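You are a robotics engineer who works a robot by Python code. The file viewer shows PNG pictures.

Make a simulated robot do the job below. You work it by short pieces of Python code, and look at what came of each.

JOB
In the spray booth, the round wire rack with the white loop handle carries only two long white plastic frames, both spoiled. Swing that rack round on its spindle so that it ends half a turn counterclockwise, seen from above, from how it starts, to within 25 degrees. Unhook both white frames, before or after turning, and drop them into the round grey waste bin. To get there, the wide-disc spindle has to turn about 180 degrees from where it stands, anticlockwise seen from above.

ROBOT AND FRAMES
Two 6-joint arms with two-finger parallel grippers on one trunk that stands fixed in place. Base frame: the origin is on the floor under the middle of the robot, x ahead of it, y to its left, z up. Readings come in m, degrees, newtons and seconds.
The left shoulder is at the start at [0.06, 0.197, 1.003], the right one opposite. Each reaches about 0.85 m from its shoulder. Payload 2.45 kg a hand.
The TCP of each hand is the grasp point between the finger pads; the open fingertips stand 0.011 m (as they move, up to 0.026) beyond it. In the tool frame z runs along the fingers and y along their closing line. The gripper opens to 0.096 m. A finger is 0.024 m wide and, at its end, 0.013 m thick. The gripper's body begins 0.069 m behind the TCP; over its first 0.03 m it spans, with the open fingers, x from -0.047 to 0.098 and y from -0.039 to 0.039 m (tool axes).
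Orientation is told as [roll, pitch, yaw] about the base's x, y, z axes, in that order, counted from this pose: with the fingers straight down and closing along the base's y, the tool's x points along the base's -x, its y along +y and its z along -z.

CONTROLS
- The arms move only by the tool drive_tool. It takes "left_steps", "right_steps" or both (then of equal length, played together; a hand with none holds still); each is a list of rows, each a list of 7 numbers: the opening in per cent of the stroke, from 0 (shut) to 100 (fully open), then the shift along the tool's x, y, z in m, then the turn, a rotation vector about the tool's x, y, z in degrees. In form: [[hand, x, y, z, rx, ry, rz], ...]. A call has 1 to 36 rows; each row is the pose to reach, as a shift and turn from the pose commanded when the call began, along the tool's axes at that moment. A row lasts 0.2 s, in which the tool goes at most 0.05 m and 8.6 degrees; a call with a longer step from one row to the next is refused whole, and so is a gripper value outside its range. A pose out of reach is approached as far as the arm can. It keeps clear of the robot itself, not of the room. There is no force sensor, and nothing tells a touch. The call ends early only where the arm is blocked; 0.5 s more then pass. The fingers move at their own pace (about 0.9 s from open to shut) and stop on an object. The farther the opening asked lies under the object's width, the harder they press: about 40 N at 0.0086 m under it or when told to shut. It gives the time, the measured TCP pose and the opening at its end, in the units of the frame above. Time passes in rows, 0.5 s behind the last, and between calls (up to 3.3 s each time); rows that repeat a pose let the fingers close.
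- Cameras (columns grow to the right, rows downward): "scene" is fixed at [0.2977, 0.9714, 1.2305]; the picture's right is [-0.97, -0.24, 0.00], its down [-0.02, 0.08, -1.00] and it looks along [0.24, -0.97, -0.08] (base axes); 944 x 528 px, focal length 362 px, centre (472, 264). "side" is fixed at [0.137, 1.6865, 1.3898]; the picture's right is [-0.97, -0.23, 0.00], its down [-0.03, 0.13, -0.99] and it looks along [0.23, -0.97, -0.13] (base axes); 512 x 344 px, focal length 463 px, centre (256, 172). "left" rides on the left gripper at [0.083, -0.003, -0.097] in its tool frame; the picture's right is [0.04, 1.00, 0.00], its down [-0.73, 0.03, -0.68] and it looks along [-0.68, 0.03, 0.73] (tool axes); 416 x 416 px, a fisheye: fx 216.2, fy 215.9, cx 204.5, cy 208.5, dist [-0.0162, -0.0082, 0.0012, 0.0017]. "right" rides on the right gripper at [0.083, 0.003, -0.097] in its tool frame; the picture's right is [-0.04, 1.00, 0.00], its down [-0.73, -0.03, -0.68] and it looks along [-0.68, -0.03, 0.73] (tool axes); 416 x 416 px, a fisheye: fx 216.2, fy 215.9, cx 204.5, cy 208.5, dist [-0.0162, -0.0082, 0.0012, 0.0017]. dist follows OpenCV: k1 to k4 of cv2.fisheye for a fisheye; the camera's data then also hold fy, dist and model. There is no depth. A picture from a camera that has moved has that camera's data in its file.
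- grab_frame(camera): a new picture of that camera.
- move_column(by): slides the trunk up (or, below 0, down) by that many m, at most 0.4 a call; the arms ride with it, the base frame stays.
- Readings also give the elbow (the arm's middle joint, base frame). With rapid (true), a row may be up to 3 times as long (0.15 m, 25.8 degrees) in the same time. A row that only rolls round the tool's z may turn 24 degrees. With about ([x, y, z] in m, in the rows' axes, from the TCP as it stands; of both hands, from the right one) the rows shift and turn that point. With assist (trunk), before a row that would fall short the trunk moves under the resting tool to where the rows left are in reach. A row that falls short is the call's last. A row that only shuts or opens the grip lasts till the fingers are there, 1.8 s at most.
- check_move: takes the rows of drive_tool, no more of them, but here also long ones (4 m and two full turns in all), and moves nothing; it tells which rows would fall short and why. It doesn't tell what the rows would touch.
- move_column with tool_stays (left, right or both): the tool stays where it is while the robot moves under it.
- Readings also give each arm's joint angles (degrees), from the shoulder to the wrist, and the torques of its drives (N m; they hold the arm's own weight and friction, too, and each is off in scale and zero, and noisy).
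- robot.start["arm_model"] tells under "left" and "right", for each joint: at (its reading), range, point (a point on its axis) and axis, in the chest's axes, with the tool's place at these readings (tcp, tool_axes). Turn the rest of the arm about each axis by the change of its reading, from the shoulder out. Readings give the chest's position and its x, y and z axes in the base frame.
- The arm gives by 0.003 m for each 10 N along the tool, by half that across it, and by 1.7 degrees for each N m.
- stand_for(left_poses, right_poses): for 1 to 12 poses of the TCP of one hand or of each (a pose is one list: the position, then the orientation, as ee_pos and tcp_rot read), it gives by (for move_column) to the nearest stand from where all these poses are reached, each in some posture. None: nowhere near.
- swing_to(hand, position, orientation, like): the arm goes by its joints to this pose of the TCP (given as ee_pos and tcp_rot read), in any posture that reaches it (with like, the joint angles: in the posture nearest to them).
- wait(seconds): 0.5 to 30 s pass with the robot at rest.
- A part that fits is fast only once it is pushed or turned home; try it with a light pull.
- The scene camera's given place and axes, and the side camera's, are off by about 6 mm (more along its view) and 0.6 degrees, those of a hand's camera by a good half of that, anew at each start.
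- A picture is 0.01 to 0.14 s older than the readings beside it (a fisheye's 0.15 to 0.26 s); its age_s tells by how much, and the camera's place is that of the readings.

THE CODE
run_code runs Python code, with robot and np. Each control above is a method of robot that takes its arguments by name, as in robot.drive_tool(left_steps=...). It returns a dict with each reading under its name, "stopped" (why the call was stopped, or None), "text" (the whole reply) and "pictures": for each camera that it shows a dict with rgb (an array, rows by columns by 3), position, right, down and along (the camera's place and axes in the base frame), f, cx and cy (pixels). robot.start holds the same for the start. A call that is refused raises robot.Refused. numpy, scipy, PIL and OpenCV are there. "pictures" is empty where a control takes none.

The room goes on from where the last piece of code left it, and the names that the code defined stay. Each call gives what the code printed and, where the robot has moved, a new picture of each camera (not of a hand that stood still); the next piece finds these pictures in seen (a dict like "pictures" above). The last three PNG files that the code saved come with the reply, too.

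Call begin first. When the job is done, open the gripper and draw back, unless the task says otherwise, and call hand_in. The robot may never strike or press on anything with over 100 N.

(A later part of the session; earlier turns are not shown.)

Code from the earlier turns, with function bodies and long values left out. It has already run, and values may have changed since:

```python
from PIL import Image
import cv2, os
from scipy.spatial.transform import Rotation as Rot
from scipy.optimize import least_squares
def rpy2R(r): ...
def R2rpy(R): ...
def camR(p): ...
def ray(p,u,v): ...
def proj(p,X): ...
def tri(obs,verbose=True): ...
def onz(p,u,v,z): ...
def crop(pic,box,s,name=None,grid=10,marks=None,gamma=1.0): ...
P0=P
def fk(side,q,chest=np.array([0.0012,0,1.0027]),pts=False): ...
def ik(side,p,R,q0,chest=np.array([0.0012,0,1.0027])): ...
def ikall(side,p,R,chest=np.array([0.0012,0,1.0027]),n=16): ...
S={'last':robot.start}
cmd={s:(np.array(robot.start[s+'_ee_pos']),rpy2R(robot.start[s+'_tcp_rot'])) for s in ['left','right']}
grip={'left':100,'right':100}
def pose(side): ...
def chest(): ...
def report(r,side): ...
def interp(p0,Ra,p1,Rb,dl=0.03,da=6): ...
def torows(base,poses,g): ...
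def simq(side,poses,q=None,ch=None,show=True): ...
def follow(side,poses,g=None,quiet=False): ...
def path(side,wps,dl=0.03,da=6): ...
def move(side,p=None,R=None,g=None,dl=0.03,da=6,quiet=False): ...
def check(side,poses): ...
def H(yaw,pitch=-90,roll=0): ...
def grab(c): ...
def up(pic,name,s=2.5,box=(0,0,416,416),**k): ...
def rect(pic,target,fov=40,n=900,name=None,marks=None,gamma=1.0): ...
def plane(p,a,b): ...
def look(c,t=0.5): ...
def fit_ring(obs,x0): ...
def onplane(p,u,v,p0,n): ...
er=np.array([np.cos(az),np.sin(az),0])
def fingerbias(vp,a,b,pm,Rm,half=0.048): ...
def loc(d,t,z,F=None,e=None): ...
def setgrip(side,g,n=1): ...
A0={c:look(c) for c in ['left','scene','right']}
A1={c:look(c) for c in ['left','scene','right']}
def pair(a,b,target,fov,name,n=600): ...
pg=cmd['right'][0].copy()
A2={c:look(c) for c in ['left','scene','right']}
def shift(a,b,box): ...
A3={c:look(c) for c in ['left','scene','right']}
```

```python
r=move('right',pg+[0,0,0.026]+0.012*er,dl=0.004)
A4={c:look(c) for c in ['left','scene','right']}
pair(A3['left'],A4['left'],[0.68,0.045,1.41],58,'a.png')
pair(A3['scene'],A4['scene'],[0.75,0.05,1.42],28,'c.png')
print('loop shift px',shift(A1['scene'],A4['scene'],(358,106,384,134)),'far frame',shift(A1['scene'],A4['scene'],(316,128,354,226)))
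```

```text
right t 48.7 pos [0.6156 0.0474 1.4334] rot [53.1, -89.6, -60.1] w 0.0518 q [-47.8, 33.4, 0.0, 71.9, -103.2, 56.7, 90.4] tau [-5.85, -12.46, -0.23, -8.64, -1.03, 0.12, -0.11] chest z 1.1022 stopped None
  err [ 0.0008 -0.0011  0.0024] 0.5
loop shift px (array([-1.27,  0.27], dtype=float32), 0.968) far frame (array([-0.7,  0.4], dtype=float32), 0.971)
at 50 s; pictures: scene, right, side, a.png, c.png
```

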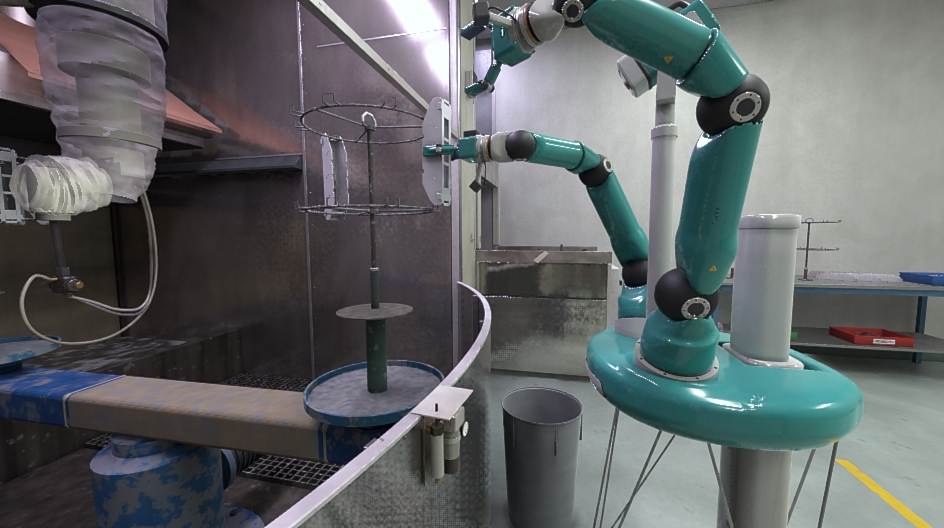

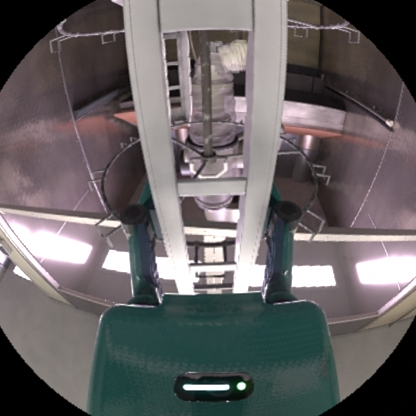

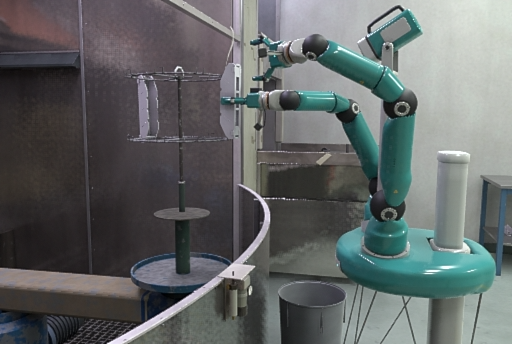

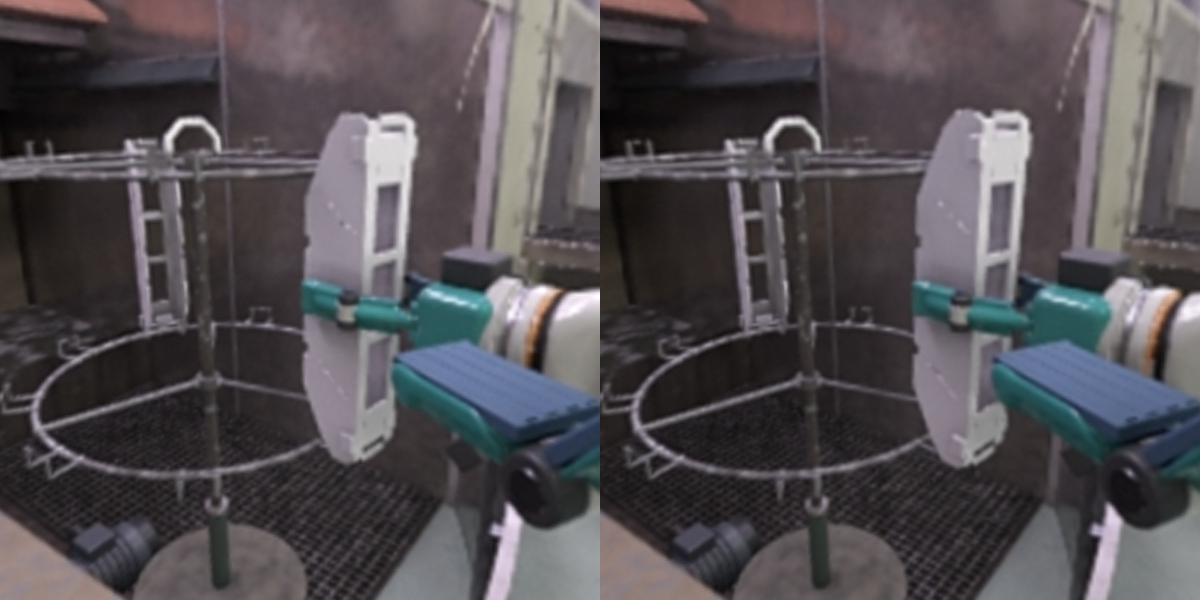

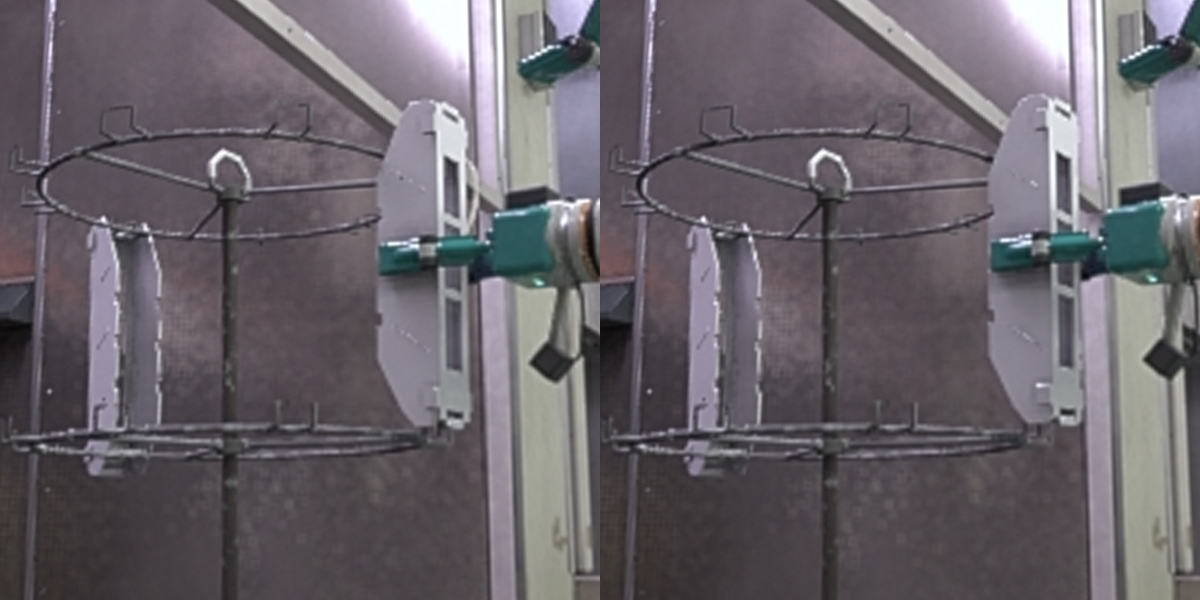

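```python
r=move('right',pg+[0,0,0.026]+0.10*er,dl=0.015)
def fit_circ(obs,x0):
    def f(x):
        out=[]
        for p,u,v in obs:
            th=np.radians(np.arange(0,360,.5));X=np.c_[x[0]+x[2]*np.cos(th),x[1]+x[2]*np.sin(th),np.full_like(th,x[3])]
            uv=proj(p,X);i=np.argmin(np.hypot(uv[:,0]-u,uv[:,1]-v));t=uv[(i+1)%720]-uv[i-1];t/=np.linalg.norm(t)
            out.append((t[0]*(v-uv[i,1])-t[1]*(u-uv[i,0])))
        return np.array(out)
    r=least_squares(f,x0,diff_step=1e-4);print(r.x.round(4),r.fun.round(1));return r.x
obs=[(P0['right'],a/2.5-.5,b/2.5-.5) for a,b in [(133,130),(225,229),(354,100),(320,185),(165,205),(165,45),(320,20)]]
obs+=[(P0['left'],a/2.5-.5,b/2.5-.5) for a,b in [(42,205),(110,287),(166,200),(110,123),(152,260),(65,145)]]
obs+=[(P0['scene'],280+a/3-.5,240+b/3-.5) for a,b in [(667,490),(906,505),(780,442),(800,553)]]
binx=fit_circ(obs,[0.37,-0.52,0.135,0.5])
for dz in [-0.3,-0.4,-0.5]:
  for yaw in [-20,-50]:
    for pit in [-90,-75]:
      print(dz,yaw,pit,[q.round().tolist() for q in ikall('right',[binx[0],binx[1],0.66],H(yaw,pit),chest()+[0,0,dz],8)])
```

```text
right t 51.8 pos [0.5285 0.0583 1.4332] rot [60.3, -89.8, -67.7] w 0.0518 q [-57.0, 25.7, 0.0, 86.0, -102.7, 67.0, 95.2] tau [-5.32, -9.97, -0.35, -8.41, -1.1, 0.28, -0.14] chest z 1.1022 stopped None
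  err [ 0.001  -0.0014  0.0022] 0.22
[ 0.3683 -0.5284  0.1595  0.52  ] [-0.  -1.3 -0.6 -0.4 -1.4  1.1 -0.2  0.6  0.1 -0.4  0.2  0.8  0.4  2.9
 -0.8  1.   0.5]
-0.3 -20 -90 [[71.0, 40.0, 0.0, 134.0, -52.0, -93.0, -15.0], [71.0, 40.0, 0.0, 134.0, 128.0, 93.0, 166.0]]
-0.3 -20 -75 [[68.0, 29.0, 0.0, 138.0, -47.0, -73.0, -9.0], [68.0, 29.0, 0.0, 138.0, 133.0, 73.0, 171.0]]
-0.3 -50 -90 [[50.0, 46.0, 0.0, 142.0, -2.0, -113.0, -14.0]]
-0.3 -50 -75 [[48.0, 33.0, 0.0, 146.0, 4.0, -90.0, -13.0]]
-0.4 -20 -90 [[68.0, 20.0, 0.0, 141.0, -49.0, -84.0, -4.0]]
-0.4 -20 -75 [[66.0, 8.0, 0.0, 141.0, -50.0, -60.0, 5.0]]
-0.4 -50 -90 []
-0.4 -50 -75 []
-0.5 -20 -90 [[65.0, -1.0, 0.0, 140.0, -50.0, -69.0, 11.0]]
-0.5 -20 -75 [[62.0, -9.0, 0.0, 136.0, -60.0, -45.0, 26.0]]
-0.5 -50 -90 []
-0.5 -50 -75 [[35.0, -10.0, 0.0, 144.0, 24.0, -47.0, -30.0], [35.0, -10.0, 0.0, 144.0, -156.0, 47.0, 150.0]]
at 52 s; pictures: scene, right, side
```

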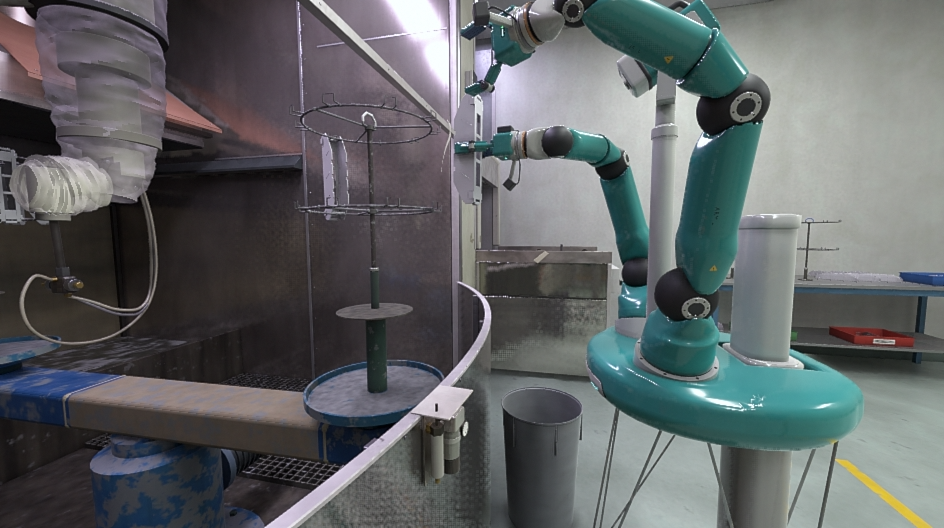

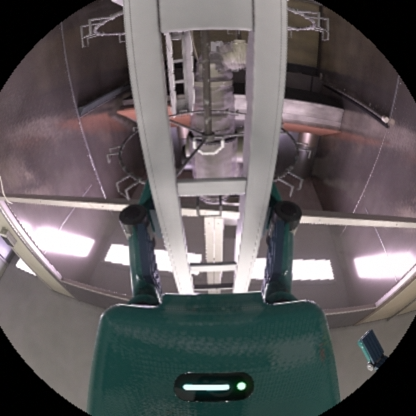

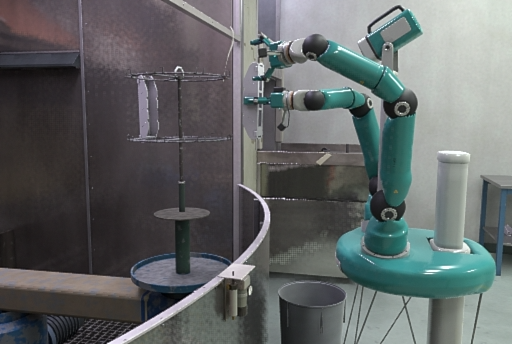

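```python
for uv in [(250,278),(100,350),(650,278),(900,312)]:
    print('rail',onz(P0['right'],uv[0]/2.5,uv[1]/2.5,0.92).round(3))
print('rail plate');tri([(P0['scene'],280+579/3,240+452/3),(P0['left'],537/2.5,291/2.5)])
wp_bin=[([0.50,-0.15,1.38],H(-12,-75)),([0.44,-0.42,1.20],H(-35,-62)),([0.378,-0.54,1.02],H(-50,-62))]
ps=path('right',wp_bin,dl=0.025,da=5)
o=simq('right',ps);print(len(ps));print(np.abs(np.diff([a for a,b in o],axis=0)).max(0))
check('right',ps)
```

```text
rail [ 0.501 -0.331  0.92 ]
rail [ 0.521 -0.453  0.92 ]
rail [ 0.517 -0.129  0.92 ]
rail [0.52  0.029 0.92 ]
rail plate
[0.4819 0.2215 0.8866] res [1.1 0.4 0.  1.1]
0 [-56.0, 22.0, 0.0, 91.0, -102.0, 66.0, 96.0] 0.0
5 [-48.0, 6.0, 0.0, 105.0, -95.0, 61.0, 92.0] 0.0
10 [-36.0, -6.0, 0.0, 115.0, -91.0, 55.0, 87.0] 0.0
15 [-21.0, -13.0, 0.0, 126.0, -94.0, 48.0, 92.0] 0.0
20 [0.0, -15.0, 0.0, 132.0, -102.0, 37.0, 99.0] 0.0
25 [20.0, -9.0, 0.0, 138.0, -131.0, 33.0, 127.0] 0.0
30 [36.0, 4.0, 0.0, 143.0, -159.0, 45.0, 154.0] 0.0
32 [42.0, 11.0, 0.0, 142.0, -164.0, 51.0, 159.0] 0.0008
33
[4.55885521 3.43325052 0.         3.46646389 7.87753271 3.00135601
 7.99977491]
every row is in reach
at 52 s; pictures: scene, side
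```

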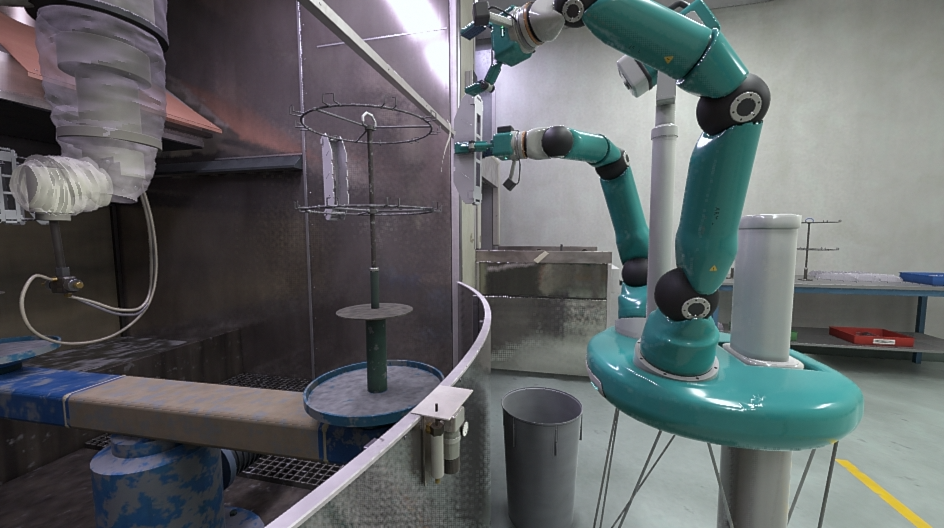

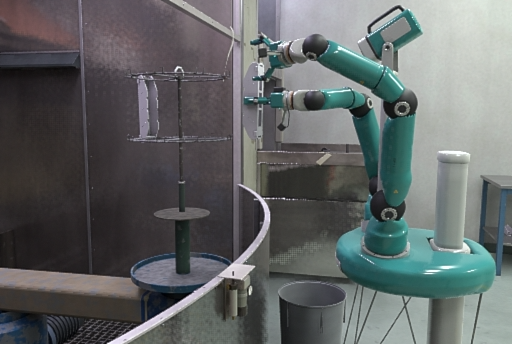

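```python
wp_bin=[([0.50,-0.15,1.38],H(-12,-75)),([0.44,-0.42,1.20],H(-30,-62)),([0.372,-0.532,1.05],H(-42,-62))]
ps=path('right',wp_bin,dl=0.025,da=5)
o=simq('right',ps)
r=follow('right',ps)
psl=path('left',[([0.40,0.27,1.55],H(-25,-80,80))])
simq('left',psl)
r=follow('left',psl)
```

```text
0 [-56.0, 22.0, 0.0, 91.0, -102.0, 66.0, 96.0] 0.0
5 [-48.0, 6.0, 0.0, 105.0, -95.0, 61.0, 92.0] 0.0
10 [-36.0, -6.0, 0.0, 116.0, -91.0, 54.0, 87.0] 0.0
15 [-20.0, -14.0, 0.0, 126.0, -94.0, 45.0, 90.0] 0.0
20 [3.0, -16.0, 0.0, 132.0, -103.0, 30.0, 97.0] 0.0
25 [26.0, -11.0, 0.0, 139.0, -146.0, 26.0, 135.0] 0.0
30 [40.0, 2.0, 0.0, 142.0, -164.0, 41.0, 154.0] 0.0219
!! time: 58.0
left_ee_pos: [0.4695, 0.2726, 1.5491]
left_tcp_rot: [84.8, -0.2, -119.8]
left_width: 0.0959
left_joint angles: [3.5, -8.9, 0.0, 70.7, 38.3, 51.9, -142.2]
left_joint torques: [-2.13, -3.79, -0.09, -6.52, 1.11, -0.89, -0.04]
left_elbow: [0.0419, 0.3134, 1.4168]
right_ee_pos: [0.3935, -0.4956, 1.0993]
right_tcp_rot: [-0.5, -61.8, -38.0]
right_width: 0.0518
right_joint angles: [35.8, -6.2, 0.0, 142.1, -163.9, 31.9, 152.1]
right_joint torques: [-3.77, -8.46, 0.26, -7.23, -0.05, 1.45, -0.09]
right_elbow: [0.0603, -0.3117, 1.4217]
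right hand out of reach, approached as far as the arm can: row 29 (row 29: joint 4 at its end (1 is at the shoulder); short by 0.014 m and 0.0 degrees)
right joints allow a turn about the tool's z of: [20.0, -320.0]
trunk travel left (down, up): [-0.578, 0.012]
chest position: [-0.0004, 0.0005, 1.1022]
chest axes: [[1.0, 0.0, -0.0001], [0.0, 1.0, -0.0002], [0.0001, 0.0002, 1.0]]
0 [1.0, -13.0, 0.0, 74.0, 33.0, 51.0, -134.0] 0.0
1 [-1.0, -16.0, 0.0, 75.0, 26.0, 52.0, -125.0] 0.0
2 [-5.0, -19.0, 0.0, 77.0, 19.0, 53.0, -116.0] 0.0
left t 59.1 pos [0.4002 0.2707 1.551 ] rot [79.8, -10.0, -113.2] w 0.0959 q [-4.5, -19.2, 0.0, 75.7, 18.7, 53.4, -115.3] tau [-0.29, -1.05, -0.16, -6.58, 0.92, -1.04, -0.08] chest z 1.1026 stopped None
  err [0.0002 0.0007 0.001 ] 0.17
at 59 s; pictures: scene, right, left, side
```

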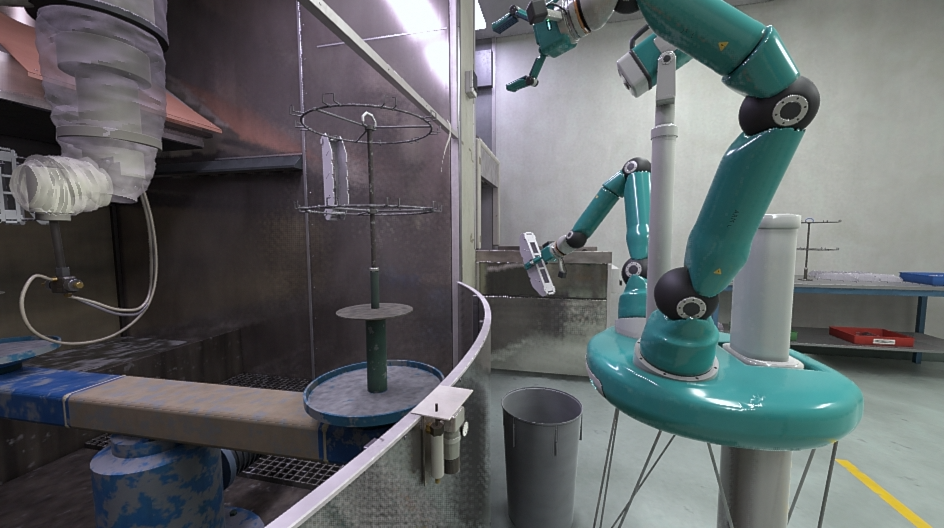

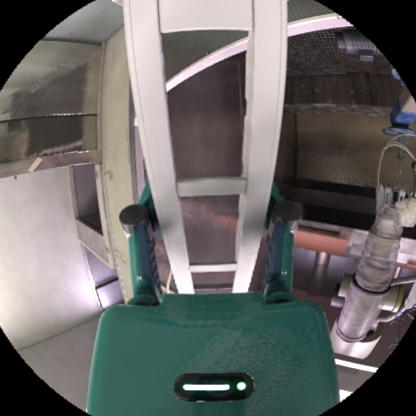

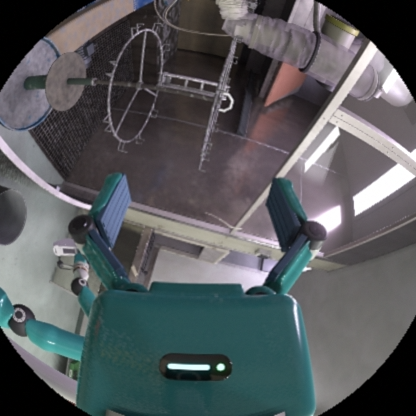

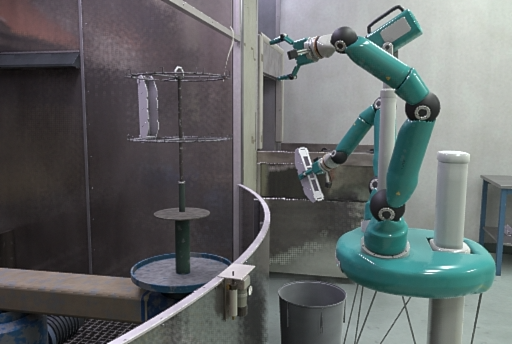

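```python
def safe(side,ps,tol=0.002):
    o=simq(side,ps,show=False);e=max(b for a,b in o);Q=np.array([a for a,b in o])
    print(side,'n',len(ps),'maxerr',round(e,4),'qend',Q[-1].round().tolist(),'maxstep',np.abs(np.diff(np.vstack([S['last'][side+'_joint angles'],Q]),axis=0)).max().round(1))
    return e<tol
def go(side,wps,g=None,dl=0.025,da=5):
    ps=path(side,wps,dl,da)
    if not safe(side,ps): raise Exception('path not reachable')
    return follow(side,ps,g)
r=go('right',[([0.372,-0.535,1.09],H(-55,-62))])
for z in [0.75,0.8]:
  for uv in [(170,45),(240,56),(350,35),(480,0)]:
    print(z,onz(P0['left'],uv[0]/2.5,uv[1]/2.5,z).round(3))
print('plate near edge');tri([(P0['scene'],740,485),(P0['side'],425,310)])
print('plate far edge',onz(P0['scene'],620,360,0.8).round(3),onz(P0['side'],365,252,0.8).round(3))
```

```text
right n 4 maxerr 0.0 qend [34.0, -2.0, 0.0, 140.0, -143.0, 43.0, 144.0] maxstep 5.6
right t 60.4 pos [ 0.3716 -0.5345  1.0897] rot [-0.1, -61.7, -55.1] w 0.0518 q [33.9, -1.8, 0.0, 140.0, -141.7, 42.4, 143.5] tau [-3.76, -8.89, 0.08, -6.3, -0.24, 1.46, -0.05] chest z 1.1015 stopped None
  err [-0.0004  0.0005 -0.0003] 0.36
0.75 [ 0.177 -0.189  0.75 ]
0.75 [ 0.22  -0.097  0.75 ]
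0.75 [0.221 0.028 0.75 ]
0.75 [0.189 0.157 0.75 ]
0.8 [ 0.19  -0.156  0.8  ]
0.8 [ 0.229 -0.072  0.8  ]
0.8 [0.23  0.042 0.8  ]
0.8 [0.201 0.16  0.8  ]
plate near edge
[-0.0581  0.1743  0.7373] res [ 2.  -3.1 -3.2  5. ]
plate far edge [ 0.101 -0.33   0.8  ] [ 0.124 -0.272  0.8  ]
at 60 s; pictures: scene, right, side
```

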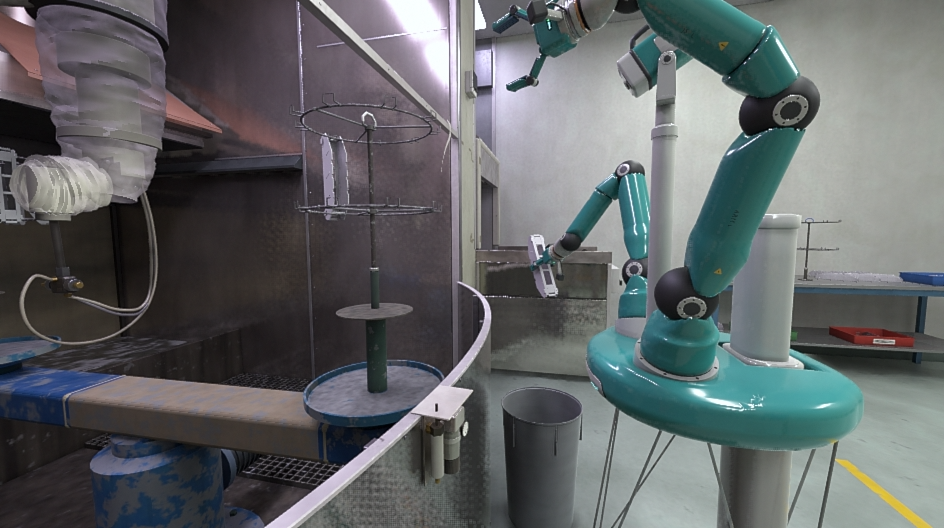

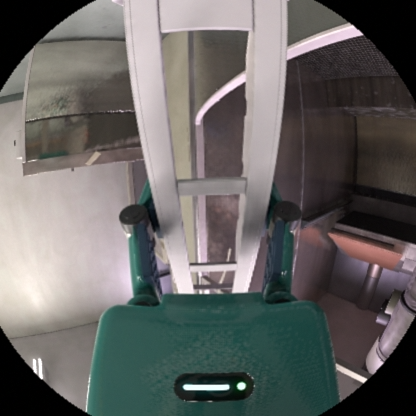

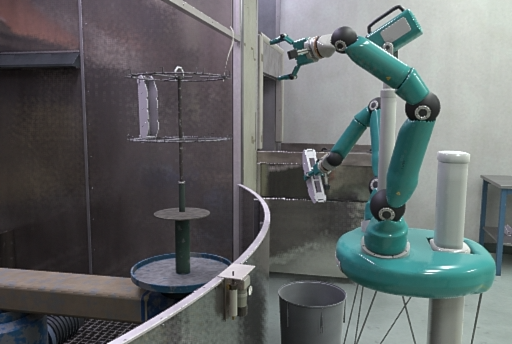

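```python
def column(by):
    z0=chest()[2]
    r=robot.move_column(by=by);S['last']=r
    for s in cmd: cmd[s]=(cmd[s][0]+[0,0,by],cmd[s][1])
    for s in cmd: report(r,s);print('  err',(pose(s)[0]-cmd[s][0]).round(4))
    return r
r=column(-0.35)
th=np.radians(np.arange(0,360,10));rim=np.c_[binx[0]+binx[2]*np.cos(th),binx[1]+binx[2]*np.sin(th),np.full_like(th,binx[3])]
B={c:look(c) for c in ['left','scene']}
pm,Rm=pose('right')
mk=[rim,np.array([[pm[0],pm[1],z] for z in np.arange(0.52,0.75,0.02)])]
rect(B['scene'],[0.37,-0.53,0.6],30,700,'a.png',mk);rect(B['left'],[0.37,-0.53,0.6],40,700,'b.png',mk);
```

```text
left t 65.1 pos [0.4002 0.2716 1.2004] rot [79.9, -10.0, -113.1] w 0.0959 q [-4.1, -19.3, 0.0, 76.0, 19.3, 53.3, -115.9] tau [-1.13, -1.56, -0.03, -6.07, 0.7, -1.24, 0.01] chest z 0.754 stopped None
  err [0.0002 0.0016 0.0004]
right t 65.1 pos [ 0.3737 -0.5336  0.7405] rot [0.0, -61.7, -55.1] w 0.0518 q [33.9, -1.7, 0.0, 139.9, -141.9, 42.5, 143.7] tau [-2.75, -8.34, 0.07, -5.58, -0.37, 1.47, 0.0] chest z 0.754 stopped None
  err [0.0017 0.0014 0.0005]
at 66 s; pictures: scene, right, left, side, a.png, b.png
```

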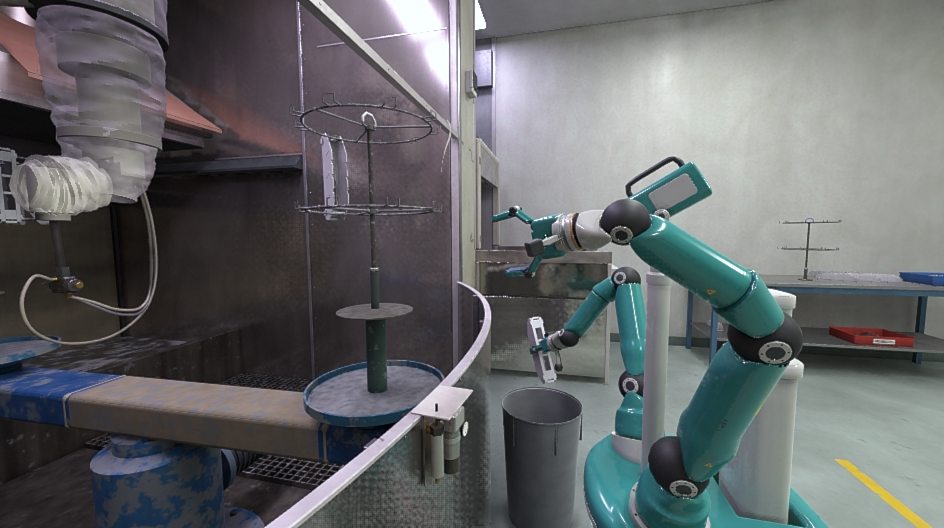

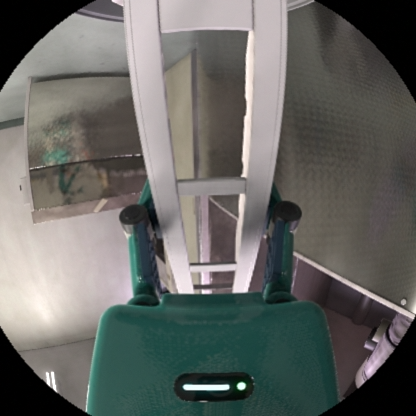

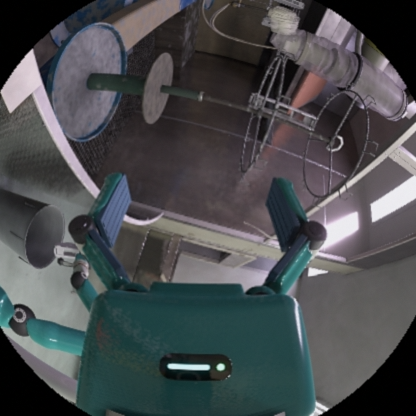

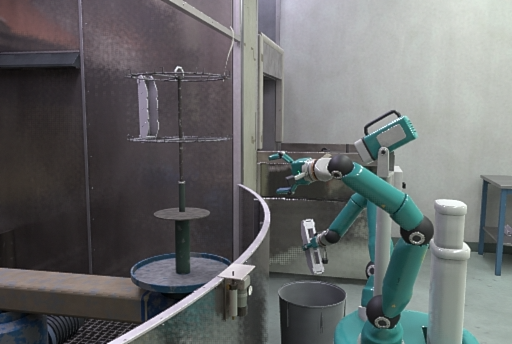

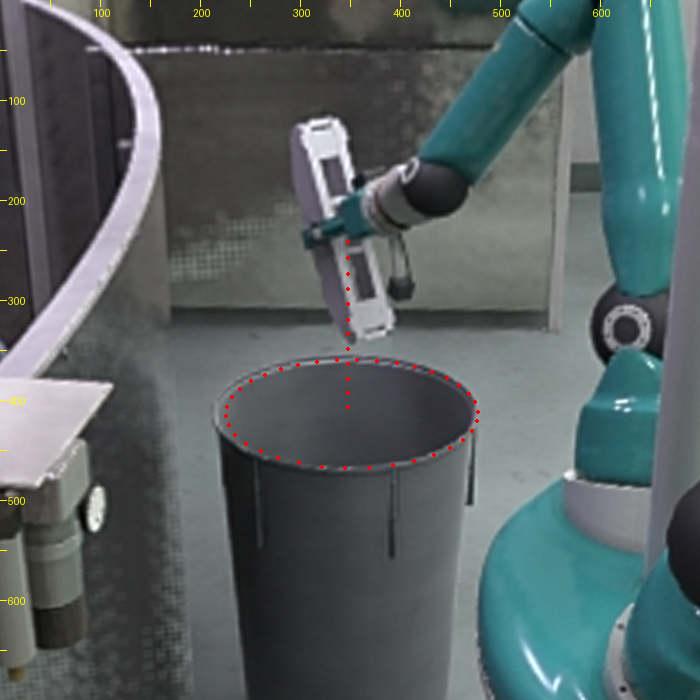

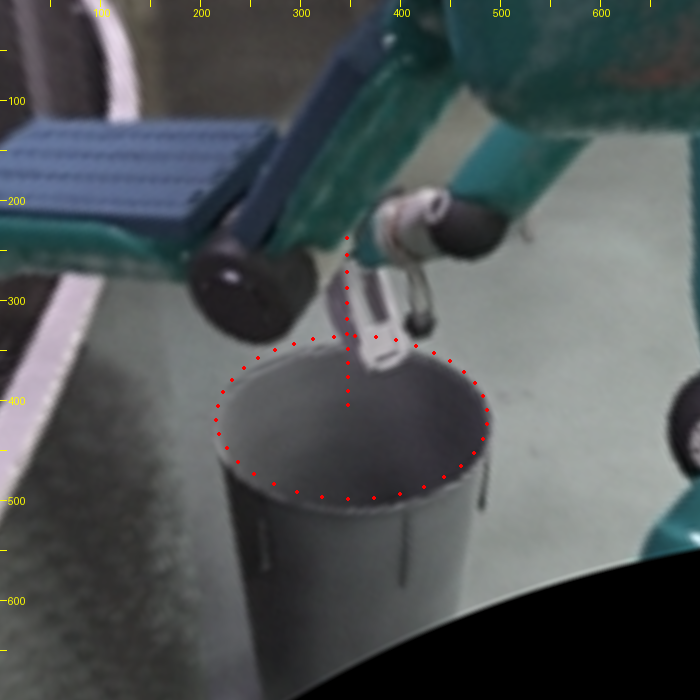

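```python
r=column(-0.08)
r=go('right',[([0.378,-0.545,0.605],None)])
B1=look('scene')
r=setgrip('right',100,4)
B2=look('scene',1.5)
pair(B1,B2,[0.37,-0.53,0.5],32,'a.png')
```

```text
left t 67.7 pos [0.3991 0.2712 1.1209] rot [79.8, -9.9, -113.0] w 0.0959 q [-4.2, -19.2, 0.0, 75.7, 19.2, 53.6, -115.7] tau [-0.61, -1.58, -0.09, -6.3, 0.86, -1.22, -0.05] chest z 0.6732 stopped None
  err [-0.0009  0.0012  0.0009]
right t 67.7 pos [ 0.373  -0.5343  0.6591] rot [0.0, -61.7, -55.1] w 0.0518 q [33.9, -1.8, 0.0, 139.8, -141.8, 42.3, 143.5] tau [-2.82, -8.6, -0.65, -5.85, -0.37, 1.5, -0.02] chest z 0.6732 stopped None
  err [ 0.001   0.0007 -0.0009]
right n 3 maxerr 0.0 qend [39.0, 9.0, 0.0, 140.0, -154.0, 51.0, 155.0] maxstep 5.4
right t 68.7 pos [ 0.3776 -0.5438  0.6063] rot [0.0, -61.7, -55.1] w 0.0518 q [38.2, 8.6, 0.0, 140.4, -153.0, 50.2, 154.7] tau [-4.01, -10.57, 0.01, -5.26, -0.15, 1.46, -0.08] chest z 0.6732 stopped None
  err [-0.0004  0.0012  0.0013] 0.32
right t 70.7 pos [ 0.3785 -0.5438  0.6052] rot [-0.1, -61.9, -54.9] w 0.096 q [38.2, 8.7, 0.0, 140.4, -153.0, 50.3, 154.7] tau [-3.92, -10.42, -0.35, -5.45, -0.18, 1.38, -0.04] chest z 0.6731 stopped None
at 72 s; pictures: scene, right, left, side, a.png
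```

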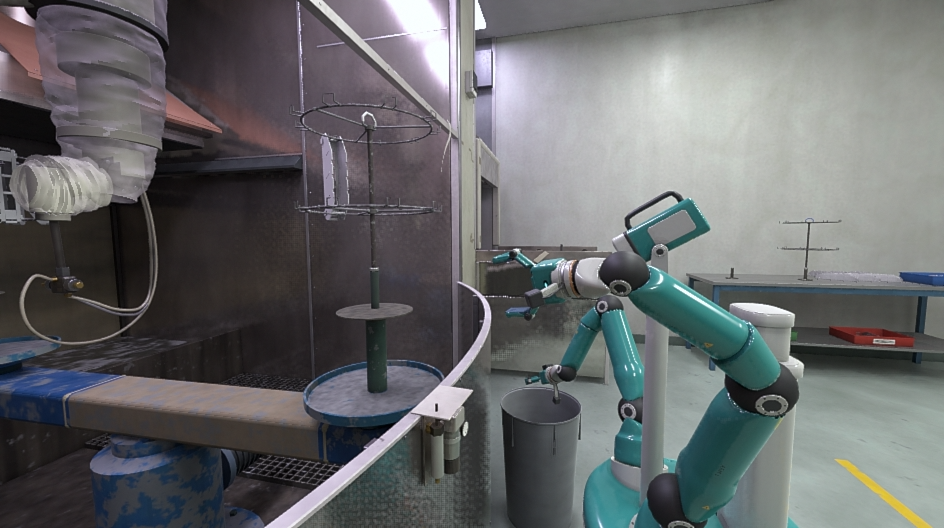

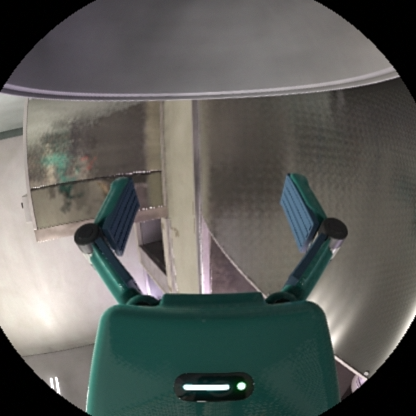

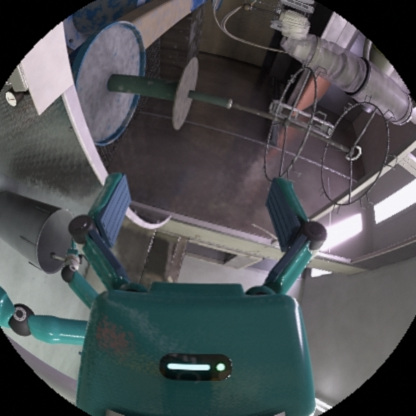

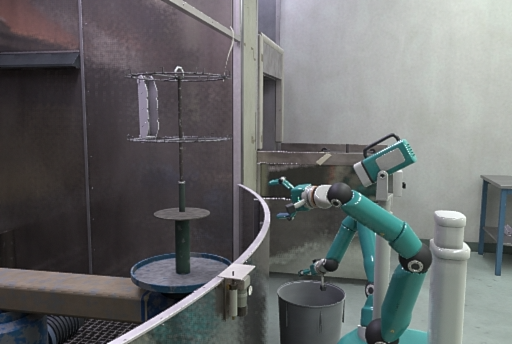

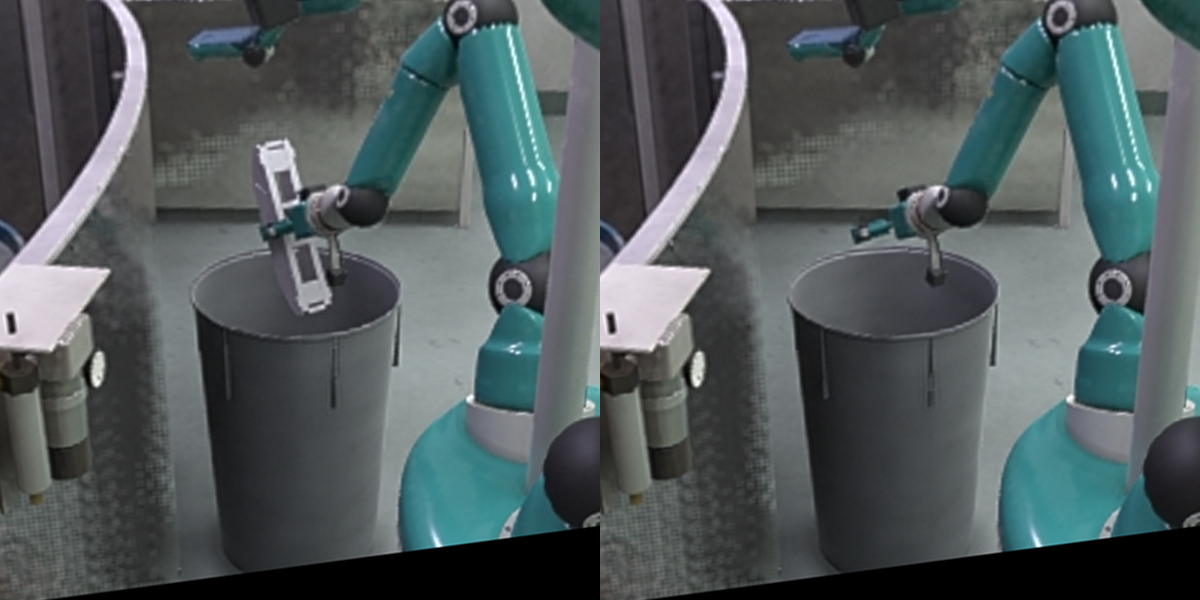

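```python
r=go('right',[([0.372,-0.535,0.68],None)])
r=column(0.33)
r=go('right',[([0.38,-0.50,1.02],H(-35,-10))])
R6=look('right')
rect(R6,[0.368,-0.528,0.2],45,700,'a.png',gamma=0.7);
```

```text
right n 4 maxerr 0.0 qend [33.0, -4.0, 0.0, 139.0, -138.0, 40.0, 139.0] maxstep 5.2
right t 73.6 pos [ 0.3722 -0.5356  0.6795] rot [-0.1, -61.9, -54.9] w 0.096 q [32.8, -4.8, 0.0, 138.2, -136.8, 39.4, 138.0] tau [-2.72, -7.54, -0.12, -6.14, -0.37, 1.2, 0.04] chest z 0.6731 stopped None
  err [ 0.0002 -0.0006 -0.0005] 0.11
left t 78.2 pos [0.3995 0.2721 1.4501] rot [79.8, -9.9, -113.0] w 0.0959 q [-4.6, -18.8, 0.0, 74.8, 18.6, 53.9, -115.1] tau [-1.42, -0.73, -0.17, -6.4, 0.69, -1.07, 0.04] chest z 0.999 stopped None
  err [-0.0005  0.0021  0.0001]
right t 78.2 pos [ 0.3714 -0.5353  1.0085] rot [0.0, -61.8, -55.0] w 0.096 q [32.6, -5.2, 0.0, 138.1, -136.1, 39.1, 137.3] tau [-3.73, -7.91, 0.21, -6.7, -0.23, 1.01, -0.1] chest z 0.999 stopped None
  err [-0.0006 -0.0003 -0.0015]
right n 12 maxerr 0.0 qend [32.0, 3.0, 0.0, 96.0, -19.0, 60.0, 8.0] maxstep 18.8
right t 81.0 pos [ 0.3788 -0.4986  1.0181] rot [0.3, -9.9, -35.4] w 0.096 q [32.5, 3.1, 0.0, 96.4, -18.9, 60.4, 7.8] tau [-4.5, -10.7, -0.33, -7.04, 0.06, -0.24, 0.07] chest z 0.9991 stopped None
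  err [-0.0012  0.0014 -0.0019] 0.47
at 81 s; pictures: scene, right, left, side, a.png
```

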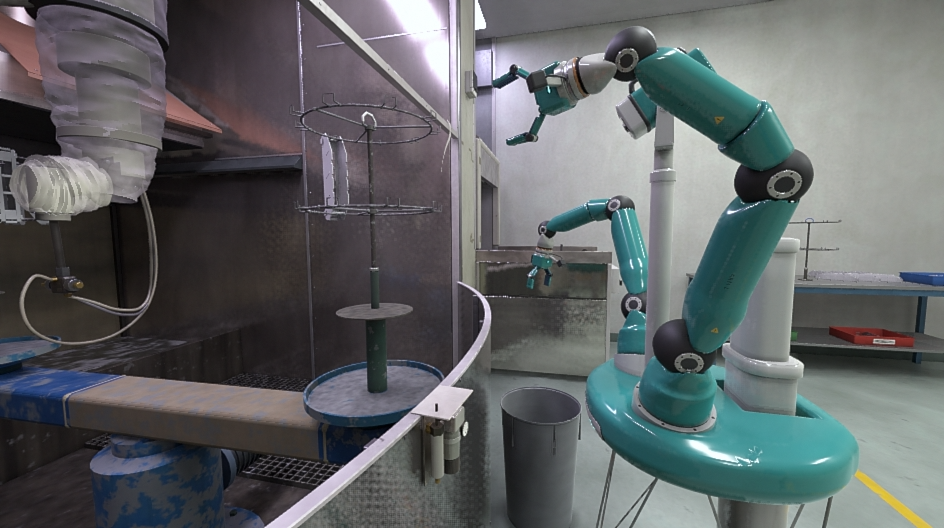

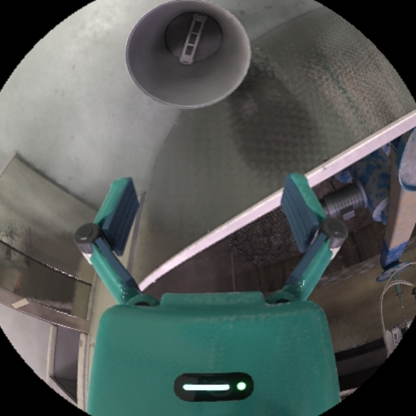

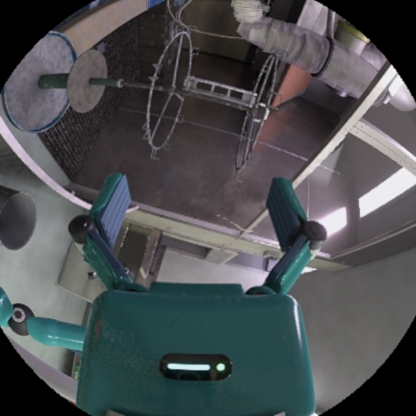

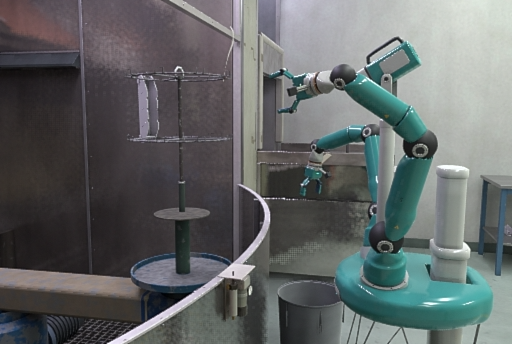

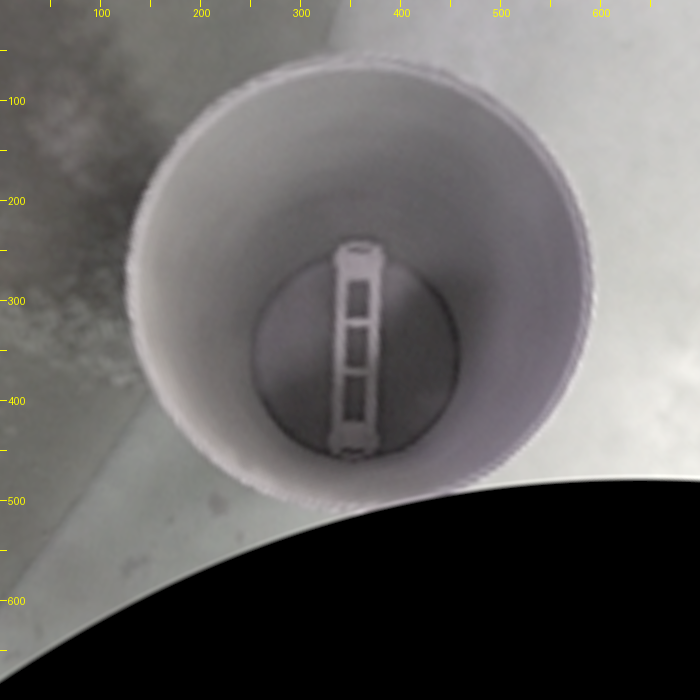

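```python
C=np.array([0.825,0.022])
def arcpose(az,r,z,roll=90,pitch=-90,dyaw=0):
    a=np.radians(az);return np.array([C[0]+r*np.cos(a),C[1]+r*np.sin(a),z]),H(az-180+dyaw,pitch,roll)
for side,rolls in [('left',[90,-90]),('right',[90])]:
  for roll in rolls:
    for az in [125,140,160,180,200,215,230]:
        print(side,roll,az,[q.round().tolist() for q in ikall(side,*arcpose(az,0.095,0.995,roll),chest(),8)])
```

```text
left 90 125 [[8.0, 64.0, 0.0, 51.0, -94.0, -57.0, -32.0], [8.0, 64.0, 0.0, 51.0, 86.0, 57.0, 148.0]]
left 90 140 [[3.0, 53.0, 0.0, 79.0, -63.0, -47.0, -63.0], [3.0, 53.0, 0.0, 79.0, 117.0, 46.0, 117.0]]
left 90 160 [[-7.0, 50.0, 0.0, 95.0, -15.0, -49.0, -100.0]]
left 90 180 [[-20.0, 56.0, 0.0, 92.0, -157.0, 60.0, 58.0], [-20.0, 56.0, 0.0, 92.0, 23.0, -60.0, -122.0]]
left 90 200 [[-29.0, 68.0, 0.0, 71.0, -128.0, 70.0, 40.0], [-29.0, 68.0, 0.0, 71.0, 52.0, -70.0, -140.0]]
left 90 215 [[-33.0, 89.0, 0.0, 27.0, -111.0, 75.0, 15.0], [-33.0, 89.0, 0.0, 27.0, 69.0, -75.0, -165.0]]
left 90 230 []
left -90 125 [[8.0, 64.0, 0.0, 51.0, 86.0, 57.0, -32.0], [8.0, 64.0, 0.0, 51.0, -94.0, -57.0, 148.0]]
left -90 140 [[3.0, 53.0, 0.0, 79.0, 117.0, 46.0, -63.0], [3.0, 53.0, 0.0, 79.0, -63.0, -47.0, 117.0]]
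left -90 160 [[-7.0, 50.0, 0.0, 95.0, -15.0, -49.0, 80.0]]
left -90 180 [[-20.0, 56.0, 0.0, 92.0, 23.0, -60.0, 58.0], [-20.0, 56.0, 0.0, 92.0, -157.0, 60.0, -122.0]]
left -90 200 [[-29.0, 68.0, 0.0, 71.0, 52.0, -70.0, 40.0], [-29.0, 68.0, 0.0, 71.0, -128.0, 70.0, -140.0]]
left -90 215 [[-33.0, 89.0, 0.0, 27.0, 69.0, -75.0, 15.0], [-33.0, 89.0, 0.0, 27.0, -111.0, 75.0, -165.0]]
left -90 230 []
right 90 125 []
right 90 140 []
right 90 160 [[-33.0, 74.0, 0.0, 61.0, 57.0, -69.0, 34.0], [-33.0, 74.0, 0.0, 61.0, -123.0, 69.0, -146.0]]
right 90 180 [[-24.0, 60.0, 0.0, 87.0, 29.0, -60.0, 55.0], [-24.0, 60.0, 0.0, 87.0, -151.0, 60.0, -125.0]]
right 90 200 [[-12.0, 53.0, 0.0, 93.0, -9.0, -49.0, 76.0]]
right 90 215 [[-4.0, 54.0, 0.0, 84.0, 136.0, 44.0, -78.0], [-4.0, 54.0, 0.0, 84.0, -44.0, -44.0, 102.0]]
right 90 230 [[2.0, 60.0, 0.0, 65.0, 100.0, 49.0, -46.0], [2.0, 60.0, 0.0, 65.0, -80.0, -49.0, 134.0]]
at 81 s; pictures: none, as the robot has not moved
```

```python
pt,Rt=np.array([0.54,0.20,1.10]),H(-28,-85,90)
sol=ikall('left',pt,Rt,chest(),10);print([q.round().tolist() for q in sol])
qt=min(sol,key=lambda q:abs(q[4]))
q0=np.array(S['last']['left_joint angles'])
for s in np.linspace(0,1,9):
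    p,R,J=fk('left',q0+(qt-q0)*s,chest(),True);print(p.round(3),J[5].round(3))
```

```text
[[12.0, 6.0, 0.0, 130.0, -56.0, -45.0, -72.0], [12.0, 6.0, 0.0, 130.0, 124.0, 45.0, 108.0]]
[0.398 0.272 1.453] [0.2   0.363 1.491]
[0.457 0.3   1.405] [0.248 0.353 1.455]
[0.502 0.323 1.359] [0.288 0.345 1.413]
[0.535 0.335 1.314] [0.32  0.337 1.366]
[0.56  0.334 1.271] [0.343 0.33  1.316]
[0.575 0.319 1.228] [0.357 0.324 1.264]
[0.579 0.289 1.184] [0.361 0.318 1.213]
[0.568 0.248 1.14 ] [0.357 0.311 1.164]
[0.54 0.2  1.1 ] [0.345 0.304 1.119]
at 81 s; pictures: none, as the robot has not moved
```

```python
def swing(side,p,R,like):
    r=robot.swing_to(hand=side,position=[float(x) for x in p],orientation=[float(x) for x in R2rpy(R)],like=[float(x) for x in like]);S['last']=r
    cmd[side]=(np.array(p,float),R);report(r,side);pm,Rm=pose(side);print('  err',(pm-p).round(4),np.degrees(Rot.from_matrix(Rm.T@R).magnitude()).round(2));return r
r=swing('left',pt,Rt,qt)
r=go('right',[([0.48,-0.35,1.15],H(0,-20)),([0.60,-0.20,1.16],H(42,-22))])
L9=look('left');R7=grab('right')
d1=rect(L9,[0.825,0.022,1.0],45,name='a.png');d2=rect(R7,[0.825,0.022,1.0],45,name='b.png')
```

```text
left t 85.2 pos [0.5398 0.2004 1.099 ] rot [85.1, 0.0, -118.0] w 0.0959 q [11.8, 5.4, 0.0, 130.7, -55.8, -44.5, -72.0] tau [-4.03, -7.03, -0.07, -6.4, 0.28, -1.24, 0.07] chest z 0.9991 stopped None
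  err [-0.0002  0.0004 -0.001 ] 0.1
right n 18 maxerr 0.0 qend [-8.0, 34.0, 0.0, 42.0, -7.0, 89.0, -37.0] maxstep 8.2
right t 89.3 pos [ 0.6017 -0.2024  1.1607] rot [0.1, -21.9, 41.7] w 0.096 q [-8.2, 34.0, 0.0, 41.3, -7.1, 89.3, -37.3] tau [-6.8, -14.05, -0.16, -6.58, 0.56, -0.48, 0.05] chest z 1.0009 stopped None
  err [ 0.0017 -0.0024  0.0007] 0.3
at 90 s; pictures: scene, right, left, side, a.png, b.png
```

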